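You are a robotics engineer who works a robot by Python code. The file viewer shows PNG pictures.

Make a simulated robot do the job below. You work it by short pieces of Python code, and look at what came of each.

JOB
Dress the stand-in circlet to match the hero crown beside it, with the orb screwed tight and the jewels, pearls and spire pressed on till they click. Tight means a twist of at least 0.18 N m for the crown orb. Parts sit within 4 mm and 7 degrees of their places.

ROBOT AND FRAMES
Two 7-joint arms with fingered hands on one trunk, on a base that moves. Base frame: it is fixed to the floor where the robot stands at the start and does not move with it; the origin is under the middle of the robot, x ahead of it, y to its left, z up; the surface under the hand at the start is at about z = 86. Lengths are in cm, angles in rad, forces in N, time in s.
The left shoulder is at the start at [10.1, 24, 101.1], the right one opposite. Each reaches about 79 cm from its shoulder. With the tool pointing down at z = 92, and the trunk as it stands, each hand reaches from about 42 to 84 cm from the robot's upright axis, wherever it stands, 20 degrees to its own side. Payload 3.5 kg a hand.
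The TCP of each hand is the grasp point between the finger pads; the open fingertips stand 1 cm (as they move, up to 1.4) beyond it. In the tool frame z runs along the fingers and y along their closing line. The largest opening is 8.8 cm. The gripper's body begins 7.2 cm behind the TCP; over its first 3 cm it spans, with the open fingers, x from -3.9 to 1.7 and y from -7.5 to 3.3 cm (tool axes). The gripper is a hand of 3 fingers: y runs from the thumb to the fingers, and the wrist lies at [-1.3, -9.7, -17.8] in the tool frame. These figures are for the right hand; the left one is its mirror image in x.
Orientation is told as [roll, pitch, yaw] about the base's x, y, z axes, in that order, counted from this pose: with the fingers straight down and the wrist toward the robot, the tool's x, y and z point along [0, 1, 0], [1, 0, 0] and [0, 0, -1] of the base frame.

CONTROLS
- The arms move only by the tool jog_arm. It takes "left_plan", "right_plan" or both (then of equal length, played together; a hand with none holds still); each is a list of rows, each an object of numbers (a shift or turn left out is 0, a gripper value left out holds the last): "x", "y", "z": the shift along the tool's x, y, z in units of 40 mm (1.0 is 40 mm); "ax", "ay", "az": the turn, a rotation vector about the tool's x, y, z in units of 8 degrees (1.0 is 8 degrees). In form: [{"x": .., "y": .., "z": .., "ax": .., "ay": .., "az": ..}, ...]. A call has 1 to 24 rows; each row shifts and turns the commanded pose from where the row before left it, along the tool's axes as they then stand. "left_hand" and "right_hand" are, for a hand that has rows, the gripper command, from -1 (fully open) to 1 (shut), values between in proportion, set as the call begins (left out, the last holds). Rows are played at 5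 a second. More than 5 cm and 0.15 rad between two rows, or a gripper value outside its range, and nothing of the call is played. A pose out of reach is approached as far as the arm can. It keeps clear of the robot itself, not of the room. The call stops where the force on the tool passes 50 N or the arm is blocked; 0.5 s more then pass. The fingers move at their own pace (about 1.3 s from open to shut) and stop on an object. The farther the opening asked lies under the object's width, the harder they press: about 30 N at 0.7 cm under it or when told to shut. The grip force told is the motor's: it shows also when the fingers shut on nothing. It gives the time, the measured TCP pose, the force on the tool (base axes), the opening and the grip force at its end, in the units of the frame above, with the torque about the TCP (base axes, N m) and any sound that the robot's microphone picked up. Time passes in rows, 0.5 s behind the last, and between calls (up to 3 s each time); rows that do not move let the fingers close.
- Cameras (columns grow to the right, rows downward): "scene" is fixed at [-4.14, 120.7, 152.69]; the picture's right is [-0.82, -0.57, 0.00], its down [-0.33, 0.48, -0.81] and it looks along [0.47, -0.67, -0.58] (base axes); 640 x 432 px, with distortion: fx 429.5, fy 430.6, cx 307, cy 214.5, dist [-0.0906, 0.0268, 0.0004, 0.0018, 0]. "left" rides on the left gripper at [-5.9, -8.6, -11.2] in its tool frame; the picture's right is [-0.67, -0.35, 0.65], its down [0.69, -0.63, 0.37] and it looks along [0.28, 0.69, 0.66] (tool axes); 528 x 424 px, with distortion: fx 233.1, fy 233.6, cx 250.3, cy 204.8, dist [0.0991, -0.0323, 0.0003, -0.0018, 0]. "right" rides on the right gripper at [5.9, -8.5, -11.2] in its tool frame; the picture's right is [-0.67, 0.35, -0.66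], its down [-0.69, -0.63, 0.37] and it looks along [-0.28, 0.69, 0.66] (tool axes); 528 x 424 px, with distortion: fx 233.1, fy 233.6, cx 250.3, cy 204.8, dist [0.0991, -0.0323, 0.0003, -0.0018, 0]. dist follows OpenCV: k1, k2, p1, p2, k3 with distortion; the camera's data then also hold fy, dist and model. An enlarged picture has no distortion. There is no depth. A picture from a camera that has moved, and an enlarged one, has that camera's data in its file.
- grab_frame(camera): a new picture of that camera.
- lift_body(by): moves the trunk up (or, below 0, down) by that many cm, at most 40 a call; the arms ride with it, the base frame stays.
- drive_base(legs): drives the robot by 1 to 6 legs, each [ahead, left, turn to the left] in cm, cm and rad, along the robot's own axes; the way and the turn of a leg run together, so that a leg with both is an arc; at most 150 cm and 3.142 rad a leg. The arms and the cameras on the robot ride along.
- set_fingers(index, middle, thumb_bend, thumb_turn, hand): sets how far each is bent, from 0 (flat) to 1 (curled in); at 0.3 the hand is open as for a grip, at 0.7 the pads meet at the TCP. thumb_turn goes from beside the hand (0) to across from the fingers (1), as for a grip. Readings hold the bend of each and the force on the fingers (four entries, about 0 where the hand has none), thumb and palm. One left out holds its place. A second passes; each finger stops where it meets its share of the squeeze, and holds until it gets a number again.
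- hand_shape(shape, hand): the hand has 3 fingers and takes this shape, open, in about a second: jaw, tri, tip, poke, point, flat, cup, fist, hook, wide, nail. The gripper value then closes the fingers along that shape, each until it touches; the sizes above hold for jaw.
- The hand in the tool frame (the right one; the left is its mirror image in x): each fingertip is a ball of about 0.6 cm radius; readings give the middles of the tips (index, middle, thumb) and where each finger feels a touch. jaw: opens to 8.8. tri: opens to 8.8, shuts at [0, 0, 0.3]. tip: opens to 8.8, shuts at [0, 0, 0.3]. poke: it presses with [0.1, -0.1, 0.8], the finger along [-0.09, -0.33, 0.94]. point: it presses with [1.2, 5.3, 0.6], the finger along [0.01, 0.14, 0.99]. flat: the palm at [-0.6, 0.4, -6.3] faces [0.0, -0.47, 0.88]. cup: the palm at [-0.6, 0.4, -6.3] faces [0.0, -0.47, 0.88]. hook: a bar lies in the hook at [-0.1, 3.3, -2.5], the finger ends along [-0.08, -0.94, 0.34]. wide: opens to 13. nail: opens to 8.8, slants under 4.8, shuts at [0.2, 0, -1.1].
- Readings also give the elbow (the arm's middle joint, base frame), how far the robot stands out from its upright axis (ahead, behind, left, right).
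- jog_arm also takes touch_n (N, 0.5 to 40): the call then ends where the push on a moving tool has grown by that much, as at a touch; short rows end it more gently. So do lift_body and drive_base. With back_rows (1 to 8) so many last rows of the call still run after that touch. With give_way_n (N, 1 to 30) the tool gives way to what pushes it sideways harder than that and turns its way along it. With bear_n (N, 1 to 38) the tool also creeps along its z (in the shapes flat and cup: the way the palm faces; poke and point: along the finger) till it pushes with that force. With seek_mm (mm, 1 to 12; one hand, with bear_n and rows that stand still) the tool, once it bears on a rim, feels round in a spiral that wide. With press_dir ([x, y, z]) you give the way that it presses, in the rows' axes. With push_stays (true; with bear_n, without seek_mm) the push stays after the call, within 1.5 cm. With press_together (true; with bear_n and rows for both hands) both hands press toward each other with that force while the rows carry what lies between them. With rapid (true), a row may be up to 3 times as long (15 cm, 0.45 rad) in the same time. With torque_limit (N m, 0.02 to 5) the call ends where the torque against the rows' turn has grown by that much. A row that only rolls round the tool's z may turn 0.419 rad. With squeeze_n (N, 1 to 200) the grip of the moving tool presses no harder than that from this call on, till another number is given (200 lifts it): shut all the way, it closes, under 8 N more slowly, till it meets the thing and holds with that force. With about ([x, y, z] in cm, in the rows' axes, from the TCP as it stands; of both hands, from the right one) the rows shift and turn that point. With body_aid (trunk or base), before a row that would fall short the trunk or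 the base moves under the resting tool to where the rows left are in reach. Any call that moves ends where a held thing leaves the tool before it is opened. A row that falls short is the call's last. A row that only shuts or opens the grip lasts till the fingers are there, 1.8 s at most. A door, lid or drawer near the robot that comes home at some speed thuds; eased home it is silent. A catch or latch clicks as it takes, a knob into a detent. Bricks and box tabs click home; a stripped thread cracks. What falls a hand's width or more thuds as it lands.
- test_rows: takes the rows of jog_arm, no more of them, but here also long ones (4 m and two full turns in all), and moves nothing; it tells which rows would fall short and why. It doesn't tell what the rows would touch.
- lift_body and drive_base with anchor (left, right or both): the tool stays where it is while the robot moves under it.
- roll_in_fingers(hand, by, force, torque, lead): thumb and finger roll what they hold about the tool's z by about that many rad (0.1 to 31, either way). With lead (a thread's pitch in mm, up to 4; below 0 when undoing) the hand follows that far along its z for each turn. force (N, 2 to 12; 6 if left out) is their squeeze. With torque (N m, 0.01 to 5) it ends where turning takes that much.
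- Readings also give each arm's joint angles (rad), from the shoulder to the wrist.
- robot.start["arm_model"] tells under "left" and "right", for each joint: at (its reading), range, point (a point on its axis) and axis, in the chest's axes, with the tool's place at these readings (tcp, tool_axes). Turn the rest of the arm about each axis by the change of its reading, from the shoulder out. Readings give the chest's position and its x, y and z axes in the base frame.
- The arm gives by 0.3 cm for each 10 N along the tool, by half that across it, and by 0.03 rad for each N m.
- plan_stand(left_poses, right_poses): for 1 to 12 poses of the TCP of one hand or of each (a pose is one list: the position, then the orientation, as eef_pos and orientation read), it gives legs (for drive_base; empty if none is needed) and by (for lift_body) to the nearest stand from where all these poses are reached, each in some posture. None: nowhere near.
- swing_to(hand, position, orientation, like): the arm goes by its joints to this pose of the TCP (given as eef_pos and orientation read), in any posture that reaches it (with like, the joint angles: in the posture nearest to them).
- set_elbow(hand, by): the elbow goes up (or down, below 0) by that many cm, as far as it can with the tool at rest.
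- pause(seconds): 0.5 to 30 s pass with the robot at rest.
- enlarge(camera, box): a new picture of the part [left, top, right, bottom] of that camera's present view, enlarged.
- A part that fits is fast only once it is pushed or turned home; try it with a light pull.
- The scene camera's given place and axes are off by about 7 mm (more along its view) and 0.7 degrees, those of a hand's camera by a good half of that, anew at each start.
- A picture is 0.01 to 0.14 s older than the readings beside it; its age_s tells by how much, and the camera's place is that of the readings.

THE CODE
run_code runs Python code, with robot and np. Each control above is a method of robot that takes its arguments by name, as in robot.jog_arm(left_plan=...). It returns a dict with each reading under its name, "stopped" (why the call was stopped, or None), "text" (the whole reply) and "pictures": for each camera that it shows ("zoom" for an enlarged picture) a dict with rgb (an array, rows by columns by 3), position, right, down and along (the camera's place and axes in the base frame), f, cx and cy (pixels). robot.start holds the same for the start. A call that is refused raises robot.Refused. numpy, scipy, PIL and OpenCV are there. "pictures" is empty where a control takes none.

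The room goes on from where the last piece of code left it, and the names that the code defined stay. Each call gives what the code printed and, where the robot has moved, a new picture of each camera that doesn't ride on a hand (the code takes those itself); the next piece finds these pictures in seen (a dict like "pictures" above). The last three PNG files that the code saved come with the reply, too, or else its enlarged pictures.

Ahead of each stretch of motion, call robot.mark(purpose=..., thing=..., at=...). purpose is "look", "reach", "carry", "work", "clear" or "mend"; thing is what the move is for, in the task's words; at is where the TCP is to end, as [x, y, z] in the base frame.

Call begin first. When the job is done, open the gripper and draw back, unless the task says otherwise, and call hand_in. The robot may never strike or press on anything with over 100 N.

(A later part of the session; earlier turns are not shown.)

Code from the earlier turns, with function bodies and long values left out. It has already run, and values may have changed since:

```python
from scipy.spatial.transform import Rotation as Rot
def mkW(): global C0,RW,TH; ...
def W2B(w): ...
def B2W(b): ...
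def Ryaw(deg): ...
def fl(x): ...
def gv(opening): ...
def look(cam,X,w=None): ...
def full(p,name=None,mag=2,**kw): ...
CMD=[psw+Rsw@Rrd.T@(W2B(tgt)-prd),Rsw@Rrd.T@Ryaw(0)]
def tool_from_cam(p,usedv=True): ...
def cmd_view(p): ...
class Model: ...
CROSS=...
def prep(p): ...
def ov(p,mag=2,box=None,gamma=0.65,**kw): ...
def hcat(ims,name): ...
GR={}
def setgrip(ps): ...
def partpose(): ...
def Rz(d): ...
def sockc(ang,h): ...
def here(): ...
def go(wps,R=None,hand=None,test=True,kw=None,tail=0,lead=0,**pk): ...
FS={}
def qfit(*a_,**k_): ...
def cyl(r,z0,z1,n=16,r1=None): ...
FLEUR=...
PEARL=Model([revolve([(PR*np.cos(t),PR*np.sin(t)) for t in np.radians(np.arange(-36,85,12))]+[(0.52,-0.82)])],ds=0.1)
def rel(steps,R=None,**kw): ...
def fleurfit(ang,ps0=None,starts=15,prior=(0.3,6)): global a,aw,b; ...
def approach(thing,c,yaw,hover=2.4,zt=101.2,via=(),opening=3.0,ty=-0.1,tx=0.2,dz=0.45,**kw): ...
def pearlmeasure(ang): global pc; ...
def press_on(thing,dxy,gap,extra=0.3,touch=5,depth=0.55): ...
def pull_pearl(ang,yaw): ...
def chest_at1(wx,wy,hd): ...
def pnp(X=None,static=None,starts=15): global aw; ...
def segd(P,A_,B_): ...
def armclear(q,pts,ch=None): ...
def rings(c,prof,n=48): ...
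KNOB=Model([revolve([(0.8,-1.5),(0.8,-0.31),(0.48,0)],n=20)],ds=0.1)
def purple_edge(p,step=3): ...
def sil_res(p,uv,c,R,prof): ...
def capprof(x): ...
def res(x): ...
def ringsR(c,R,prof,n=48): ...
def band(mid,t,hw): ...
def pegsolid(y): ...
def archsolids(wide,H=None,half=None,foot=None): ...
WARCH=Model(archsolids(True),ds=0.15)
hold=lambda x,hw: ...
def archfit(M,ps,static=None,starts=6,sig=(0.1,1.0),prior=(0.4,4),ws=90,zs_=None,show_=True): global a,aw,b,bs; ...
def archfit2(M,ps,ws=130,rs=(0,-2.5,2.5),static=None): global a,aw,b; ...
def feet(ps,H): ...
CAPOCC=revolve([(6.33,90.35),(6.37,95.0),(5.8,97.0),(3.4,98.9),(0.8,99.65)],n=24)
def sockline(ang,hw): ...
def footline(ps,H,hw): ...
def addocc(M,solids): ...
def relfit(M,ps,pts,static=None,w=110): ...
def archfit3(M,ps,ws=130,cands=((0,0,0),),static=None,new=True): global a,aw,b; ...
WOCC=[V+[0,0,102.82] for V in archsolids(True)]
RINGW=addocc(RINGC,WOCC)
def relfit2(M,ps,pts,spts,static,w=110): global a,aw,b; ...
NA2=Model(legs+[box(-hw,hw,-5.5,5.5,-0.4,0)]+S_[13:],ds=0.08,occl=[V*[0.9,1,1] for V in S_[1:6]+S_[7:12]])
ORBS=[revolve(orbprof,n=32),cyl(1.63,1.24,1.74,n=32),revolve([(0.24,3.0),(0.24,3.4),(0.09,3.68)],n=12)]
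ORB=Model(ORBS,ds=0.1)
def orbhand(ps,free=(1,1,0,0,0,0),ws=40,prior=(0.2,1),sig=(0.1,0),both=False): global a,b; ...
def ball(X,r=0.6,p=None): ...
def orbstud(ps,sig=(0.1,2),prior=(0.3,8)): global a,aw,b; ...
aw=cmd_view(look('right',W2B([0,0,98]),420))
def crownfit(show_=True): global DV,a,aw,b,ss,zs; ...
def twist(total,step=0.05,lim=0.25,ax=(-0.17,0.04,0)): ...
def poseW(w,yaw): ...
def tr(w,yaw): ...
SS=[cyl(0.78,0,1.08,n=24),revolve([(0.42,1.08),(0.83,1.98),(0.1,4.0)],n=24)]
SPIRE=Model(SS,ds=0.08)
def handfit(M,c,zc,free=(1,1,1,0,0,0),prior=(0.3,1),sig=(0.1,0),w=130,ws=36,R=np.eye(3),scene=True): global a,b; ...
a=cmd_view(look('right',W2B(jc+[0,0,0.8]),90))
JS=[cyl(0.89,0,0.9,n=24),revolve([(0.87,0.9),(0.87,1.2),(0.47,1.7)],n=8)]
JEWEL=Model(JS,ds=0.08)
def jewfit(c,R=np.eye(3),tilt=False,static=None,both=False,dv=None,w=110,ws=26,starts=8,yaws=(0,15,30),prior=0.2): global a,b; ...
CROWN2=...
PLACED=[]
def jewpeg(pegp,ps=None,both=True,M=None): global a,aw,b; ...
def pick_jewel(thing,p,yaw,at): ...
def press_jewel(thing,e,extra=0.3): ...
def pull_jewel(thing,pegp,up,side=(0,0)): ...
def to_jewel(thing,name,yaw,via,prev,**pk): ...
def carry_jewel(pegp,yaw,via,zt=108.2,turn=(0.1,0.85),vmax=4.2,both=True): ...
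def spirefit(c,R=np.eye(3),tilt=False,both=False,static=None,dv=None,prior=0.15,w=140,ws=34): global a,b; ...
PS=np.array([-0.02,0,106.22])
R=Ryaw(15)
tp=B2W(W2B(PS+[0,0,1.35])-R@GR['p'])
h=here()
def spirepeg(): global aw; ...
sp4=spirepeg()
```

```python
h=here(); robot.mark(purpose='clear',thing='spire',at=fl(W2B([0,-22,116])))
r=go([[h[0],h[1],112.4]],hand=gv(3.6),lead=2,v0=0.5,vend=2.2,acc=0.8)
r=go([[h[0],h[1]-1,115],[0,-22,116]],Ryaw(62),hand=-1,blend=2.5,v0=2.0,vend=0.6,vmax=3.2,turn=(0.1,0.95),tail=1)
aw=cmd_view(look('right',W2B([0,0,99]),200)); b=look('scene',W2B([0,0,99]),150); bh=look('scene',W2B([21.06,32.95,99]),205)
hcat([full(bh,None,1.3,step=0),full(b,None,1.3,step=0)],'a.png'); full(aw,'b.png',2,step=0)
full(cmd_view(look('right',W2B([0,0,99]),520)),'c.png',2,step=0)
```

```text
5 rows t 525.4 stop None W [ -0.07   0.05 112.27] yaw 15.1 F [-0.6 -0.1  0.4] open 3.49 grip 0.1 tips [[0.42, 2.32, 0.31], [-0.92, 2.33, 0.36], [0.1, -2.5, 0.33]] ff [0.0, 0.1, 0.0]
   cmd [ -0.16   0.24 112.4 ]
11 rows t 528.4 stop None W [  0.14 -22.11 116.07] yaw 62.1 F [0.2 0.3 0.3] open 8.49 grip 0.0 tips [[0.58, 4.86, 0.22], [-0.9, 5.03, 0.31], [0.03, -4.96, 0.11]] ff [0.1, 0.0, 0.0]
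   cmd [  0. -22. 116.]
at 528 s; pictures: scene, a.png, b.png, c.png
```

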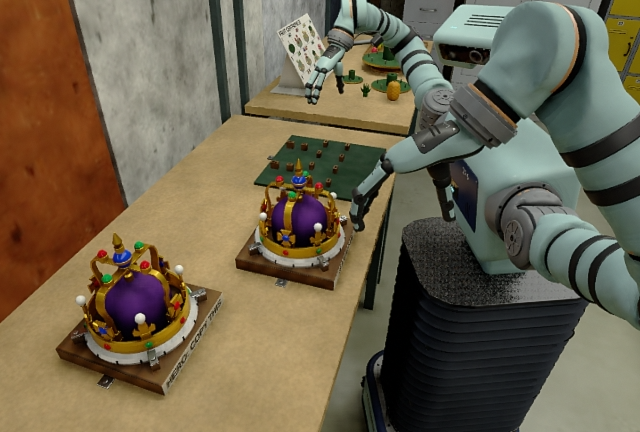

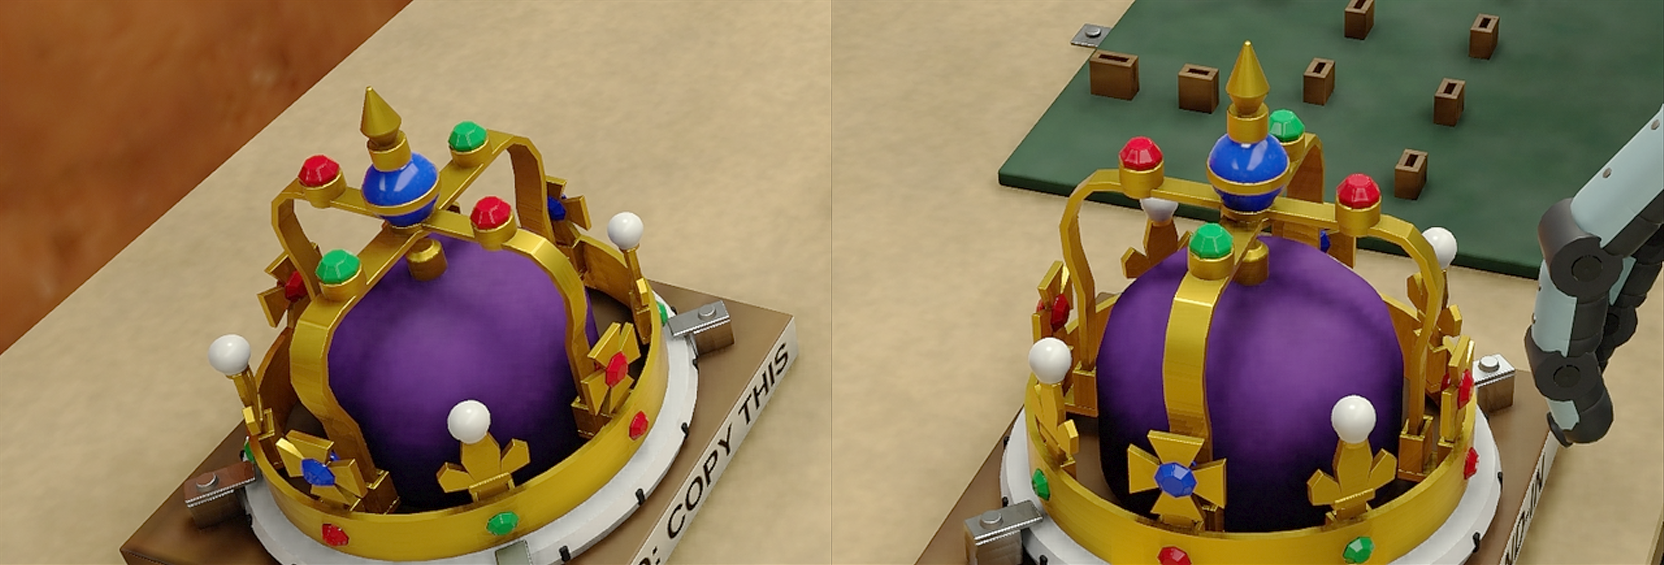

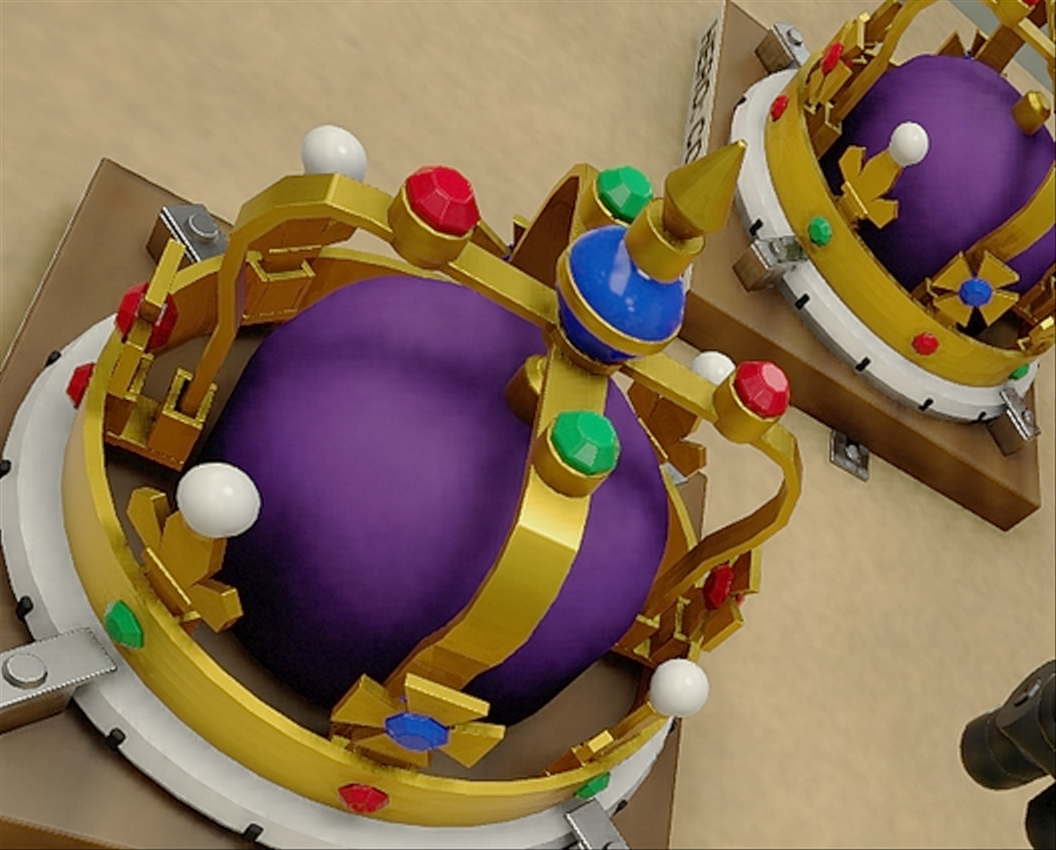

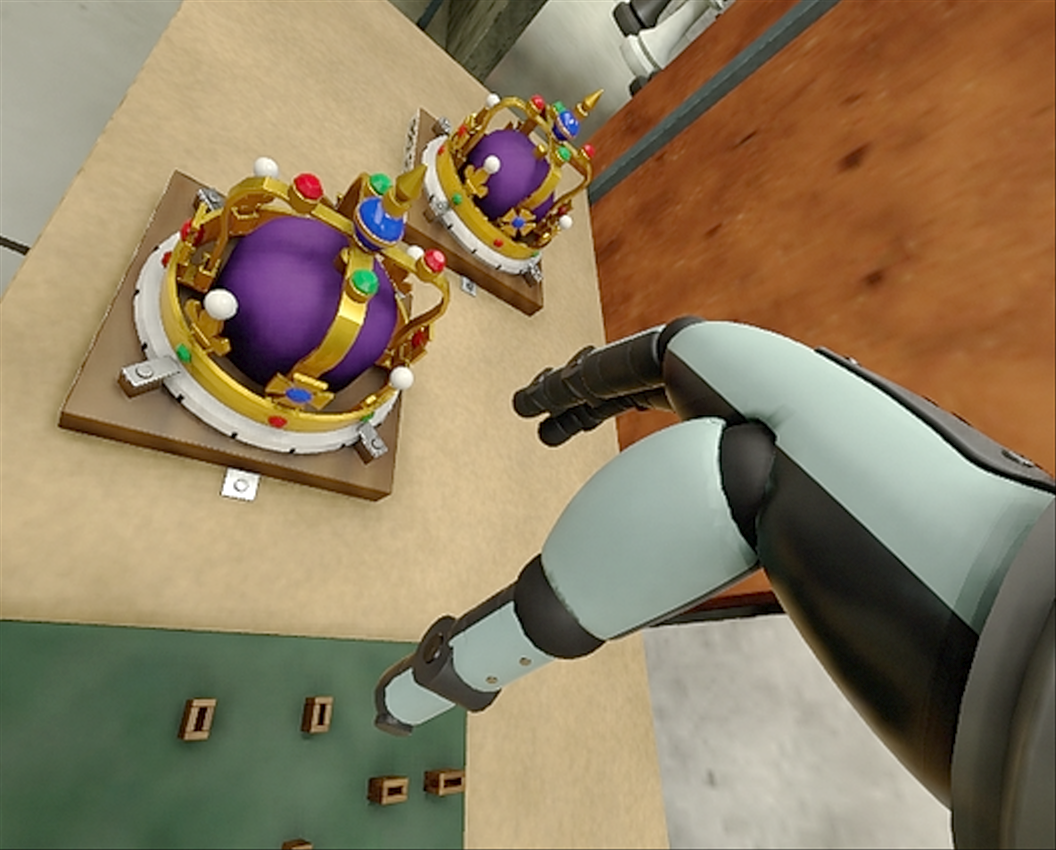

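```python
NS=[V@Rz(90).T+[0,0,103.22] for V in archsolids(False)]
aw=cmd_view(look('right',W2B([0,0,97]),230))
_,dv=qfit([aw],static=addocc(RINGW,NS),starts=25,sig=(0.12,0),ranges=(0.3,0.2,0.12,0.07,0.04),dvs=(0.002,0.2)); print(FS['t'].strip())
OCC=Model([cyl(0.05,0,0.1)],occl=[CAPOCC]+WOCC+NS+[V+[0,0,103.22] for V in ORBS])
def chk(nm,M,ps,free=(1,1,1,1,1,1),occ=OCC,zc=0,w=60,ws=40,yaws=(0,)):
    X=W2B(ps[0]+[0,0,zc]); a=cmd_view(look('right',X,w)); b=look('scene',X,ws); best=None
    for yw in yaws:
        p,_=qfit([a,b],M,(ps[0],ps[1]@Rz(yw)),static=occ,dv0=dv,fixdv=True,starts=6,prior=(0.2,5),sig=(0.08,2),free=free,ranges=(0.2,0.14,0.09,0.05,0.03))
        if best is None or FS['s'].mean()>best[0]: best=(FS['s'].mean(),p,FS['s'])
    p=best[1]; print('%-12s off'%nm,np.round(p[0]-ps[0],2),'rot',np.round(Rot.from_matrix(ps[1].T@p[1]).as_euler('xyz',degrees=True),1),'score',best[2]); return p
for ang in (0,90,180,270): chk('cross %d'%ang,CROSS,(sockc(ang,-1.75),Rz(ang)),zc=-0.5)
for ang in (45,135,225,315):
    chk('fleur %d'%ang,FLEUR,(sockc(ang,-1.75),Rz(ang)),zc=-0.5)
    chk('pearl %d'%ang,PEARL,(np.r_[sockc(ang,0)[:2],98.28],np.eye(3)),free=(1,1,1,0,0,0))
OCC2=Model([cyl(0.05,0,0.1)],occl=[CAPOCC,]+[V+[0,0,103.22] for V in ORBS]+[V+[0,0,106.22] for V in SS])
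chk('cap knob',KNOB,(np.array([0,0,101.15]),np.eye(3)),free=(1,1,1,0,0,0),occ=Model([cyl(0.05,0,0.1)],occl=WOCC+NS),zc=-0.7)
chk('wide arch',WARCH,(np.array([0,0,102.82]),np.eye(3)),occ=OCC2,zc=-4,w=200,ws=125)
chk('narrow arch',NA2,(np.array([0,0,103.22]),Rz(90)),occ=OCC2,zc=-4,w=200,ws=125)
chk('orb',ORB,(np.array([0,0,103.22]),np.eye(3)),free=(1,1,1,1,1,0),occ=None,zc=1.5)
chk('spire',SPIRE,(np.array([0,0,106.22]),np.eye(3)),free=(1,1,1,1,1,0),occ=None,zc=2,ws=45)
for c in ([0,4.5,102.82],[0,-4.5,102.82],[4.5,0,103.22],[-4.5,0,103.22]): chk('jewel',JEWEL,(np.array(c,float),np.eye(3)),occ=OCC2,zc=0.8,w=50,ws=26,yaws=(0,15,30))
```

```text
score [0.65] n [949] top [0.653 0.653 0.653 0.653 0.653] dv [-0.0007 -0.0007 -0.0003] [ 0.05 -0.17 -0.05]
cross 0      off [-0.02 -0.01 -0.01] rot [-0.  -0.   1.8] score [0.59 0.47]
cross 90     off [ 0.04 -0.01 -0.01] rot [-0.1  0.   4.2] score [0.69 0.65]
cross 180    off [ 0.02 -0.09 -0.04] rot [ 1.1 -0.  -0.1] score [0.6  0.54]
cross 270    off [-0.03  0.03  0.02] rot [-0.1 -0.1 -0.9] score [0.61 0.56]
fleur 45     off [ 0.    0.01 -0.02] rot [ 0.5 -0.8  3.1] score [0.61 0.49]
pearl 45     off [-0.02  0.    0.07] rot [0. 0. 0.] score [0.7  0.65]
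fleur 135    off [ 0.02 -0.06 -0.03] rot [ 0.1 -0.1 -0.4] score [0.4  0.53]
pearl 135    off [ 0.02 -0.02  0.07] rot [0. 0. 0.] score [0.55 0.72]
fleur 225    off [ 0.02  0.02 -0.  ] rot [-0.3 -0.4  3. ] score [0.51 0.5 ]
pearl 225    off [-0.01  0.01  0.09] rot [0. 0. 0.] score [0.63 0.81]
fleur 315    off [-0.02 -0.   -0.01] rot [-0.6 -0.7  1.2] score [0.53 0.55]
pearl 315    off [-0.01  0.06  0.05] rot [0. 0. 0.] score [0.63 0.68]
cap knob     off [ 0.05 -0.01 -0.03] rot [0. 0. 0.] score [0.61 0.59]
wide arch    off [ 0.06  0.   -0.05] rot [0.  0.5 0. ] score [0.64 0.58]
narrow arch  off [ 0.04 -0.05 -0.01] rot [-0.1 -0.2 -0. ] score [0.62 0.58]
orb          off [ 0.09 -0.04 -0.03] rot [-1.1 -1.7  0. ] score [0.66 0.63]
spire        off [ 0.04 -0.   -0.01] rot [0.5 0.2 0. ] score [0.68 0.64]
jewel        off [ 0.07 -0.11  0.01] rot [-4.3  1.7 35.3] score [0.6  0.64]
jewel        off [ 0.04 -0.04  0.04] rot [-0.7  1.5 17.4] score [0.66 0.6 ]
jewel        off [ 0.05 -0.07  0.03] rot [-0.7  1.1 14.9] score [0.7  0.59]
jewel        off [ 0.07 -0.08  0.03] rot [-0.3 -0.3  1.6] score [0.66 0.62]
at 528 s; pictures: 1816_zoom.png, 1818_zoom.png, 1820_zoom.png
```

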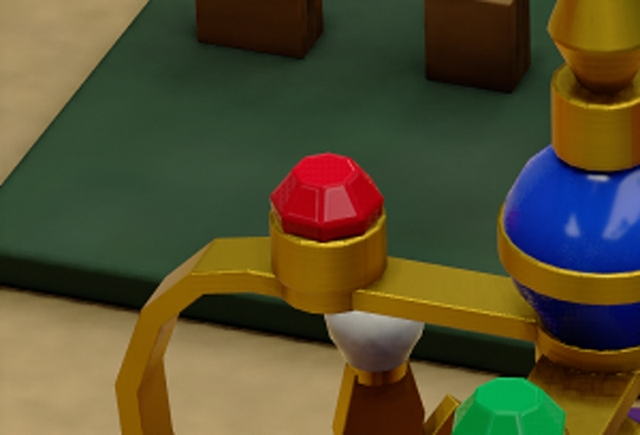

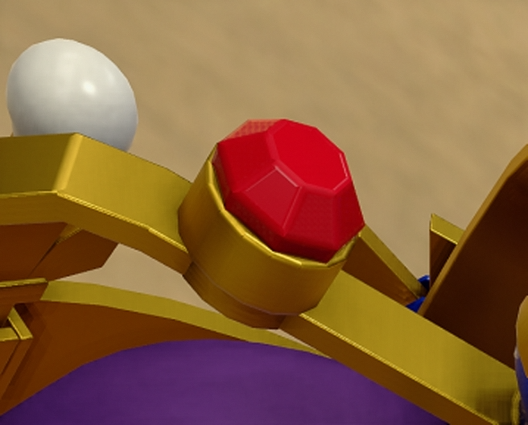

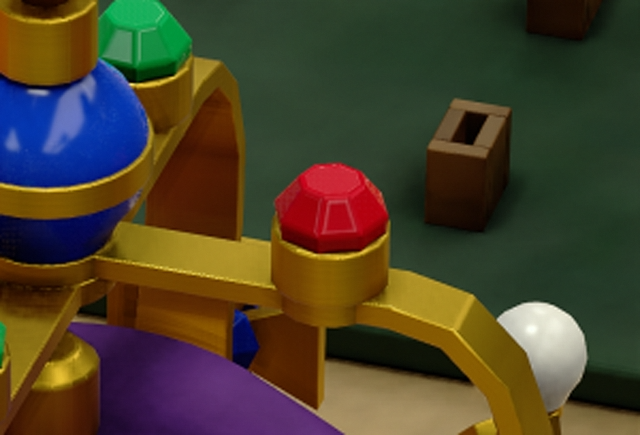

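Request:
hand_in()

```text
Handed in.
```

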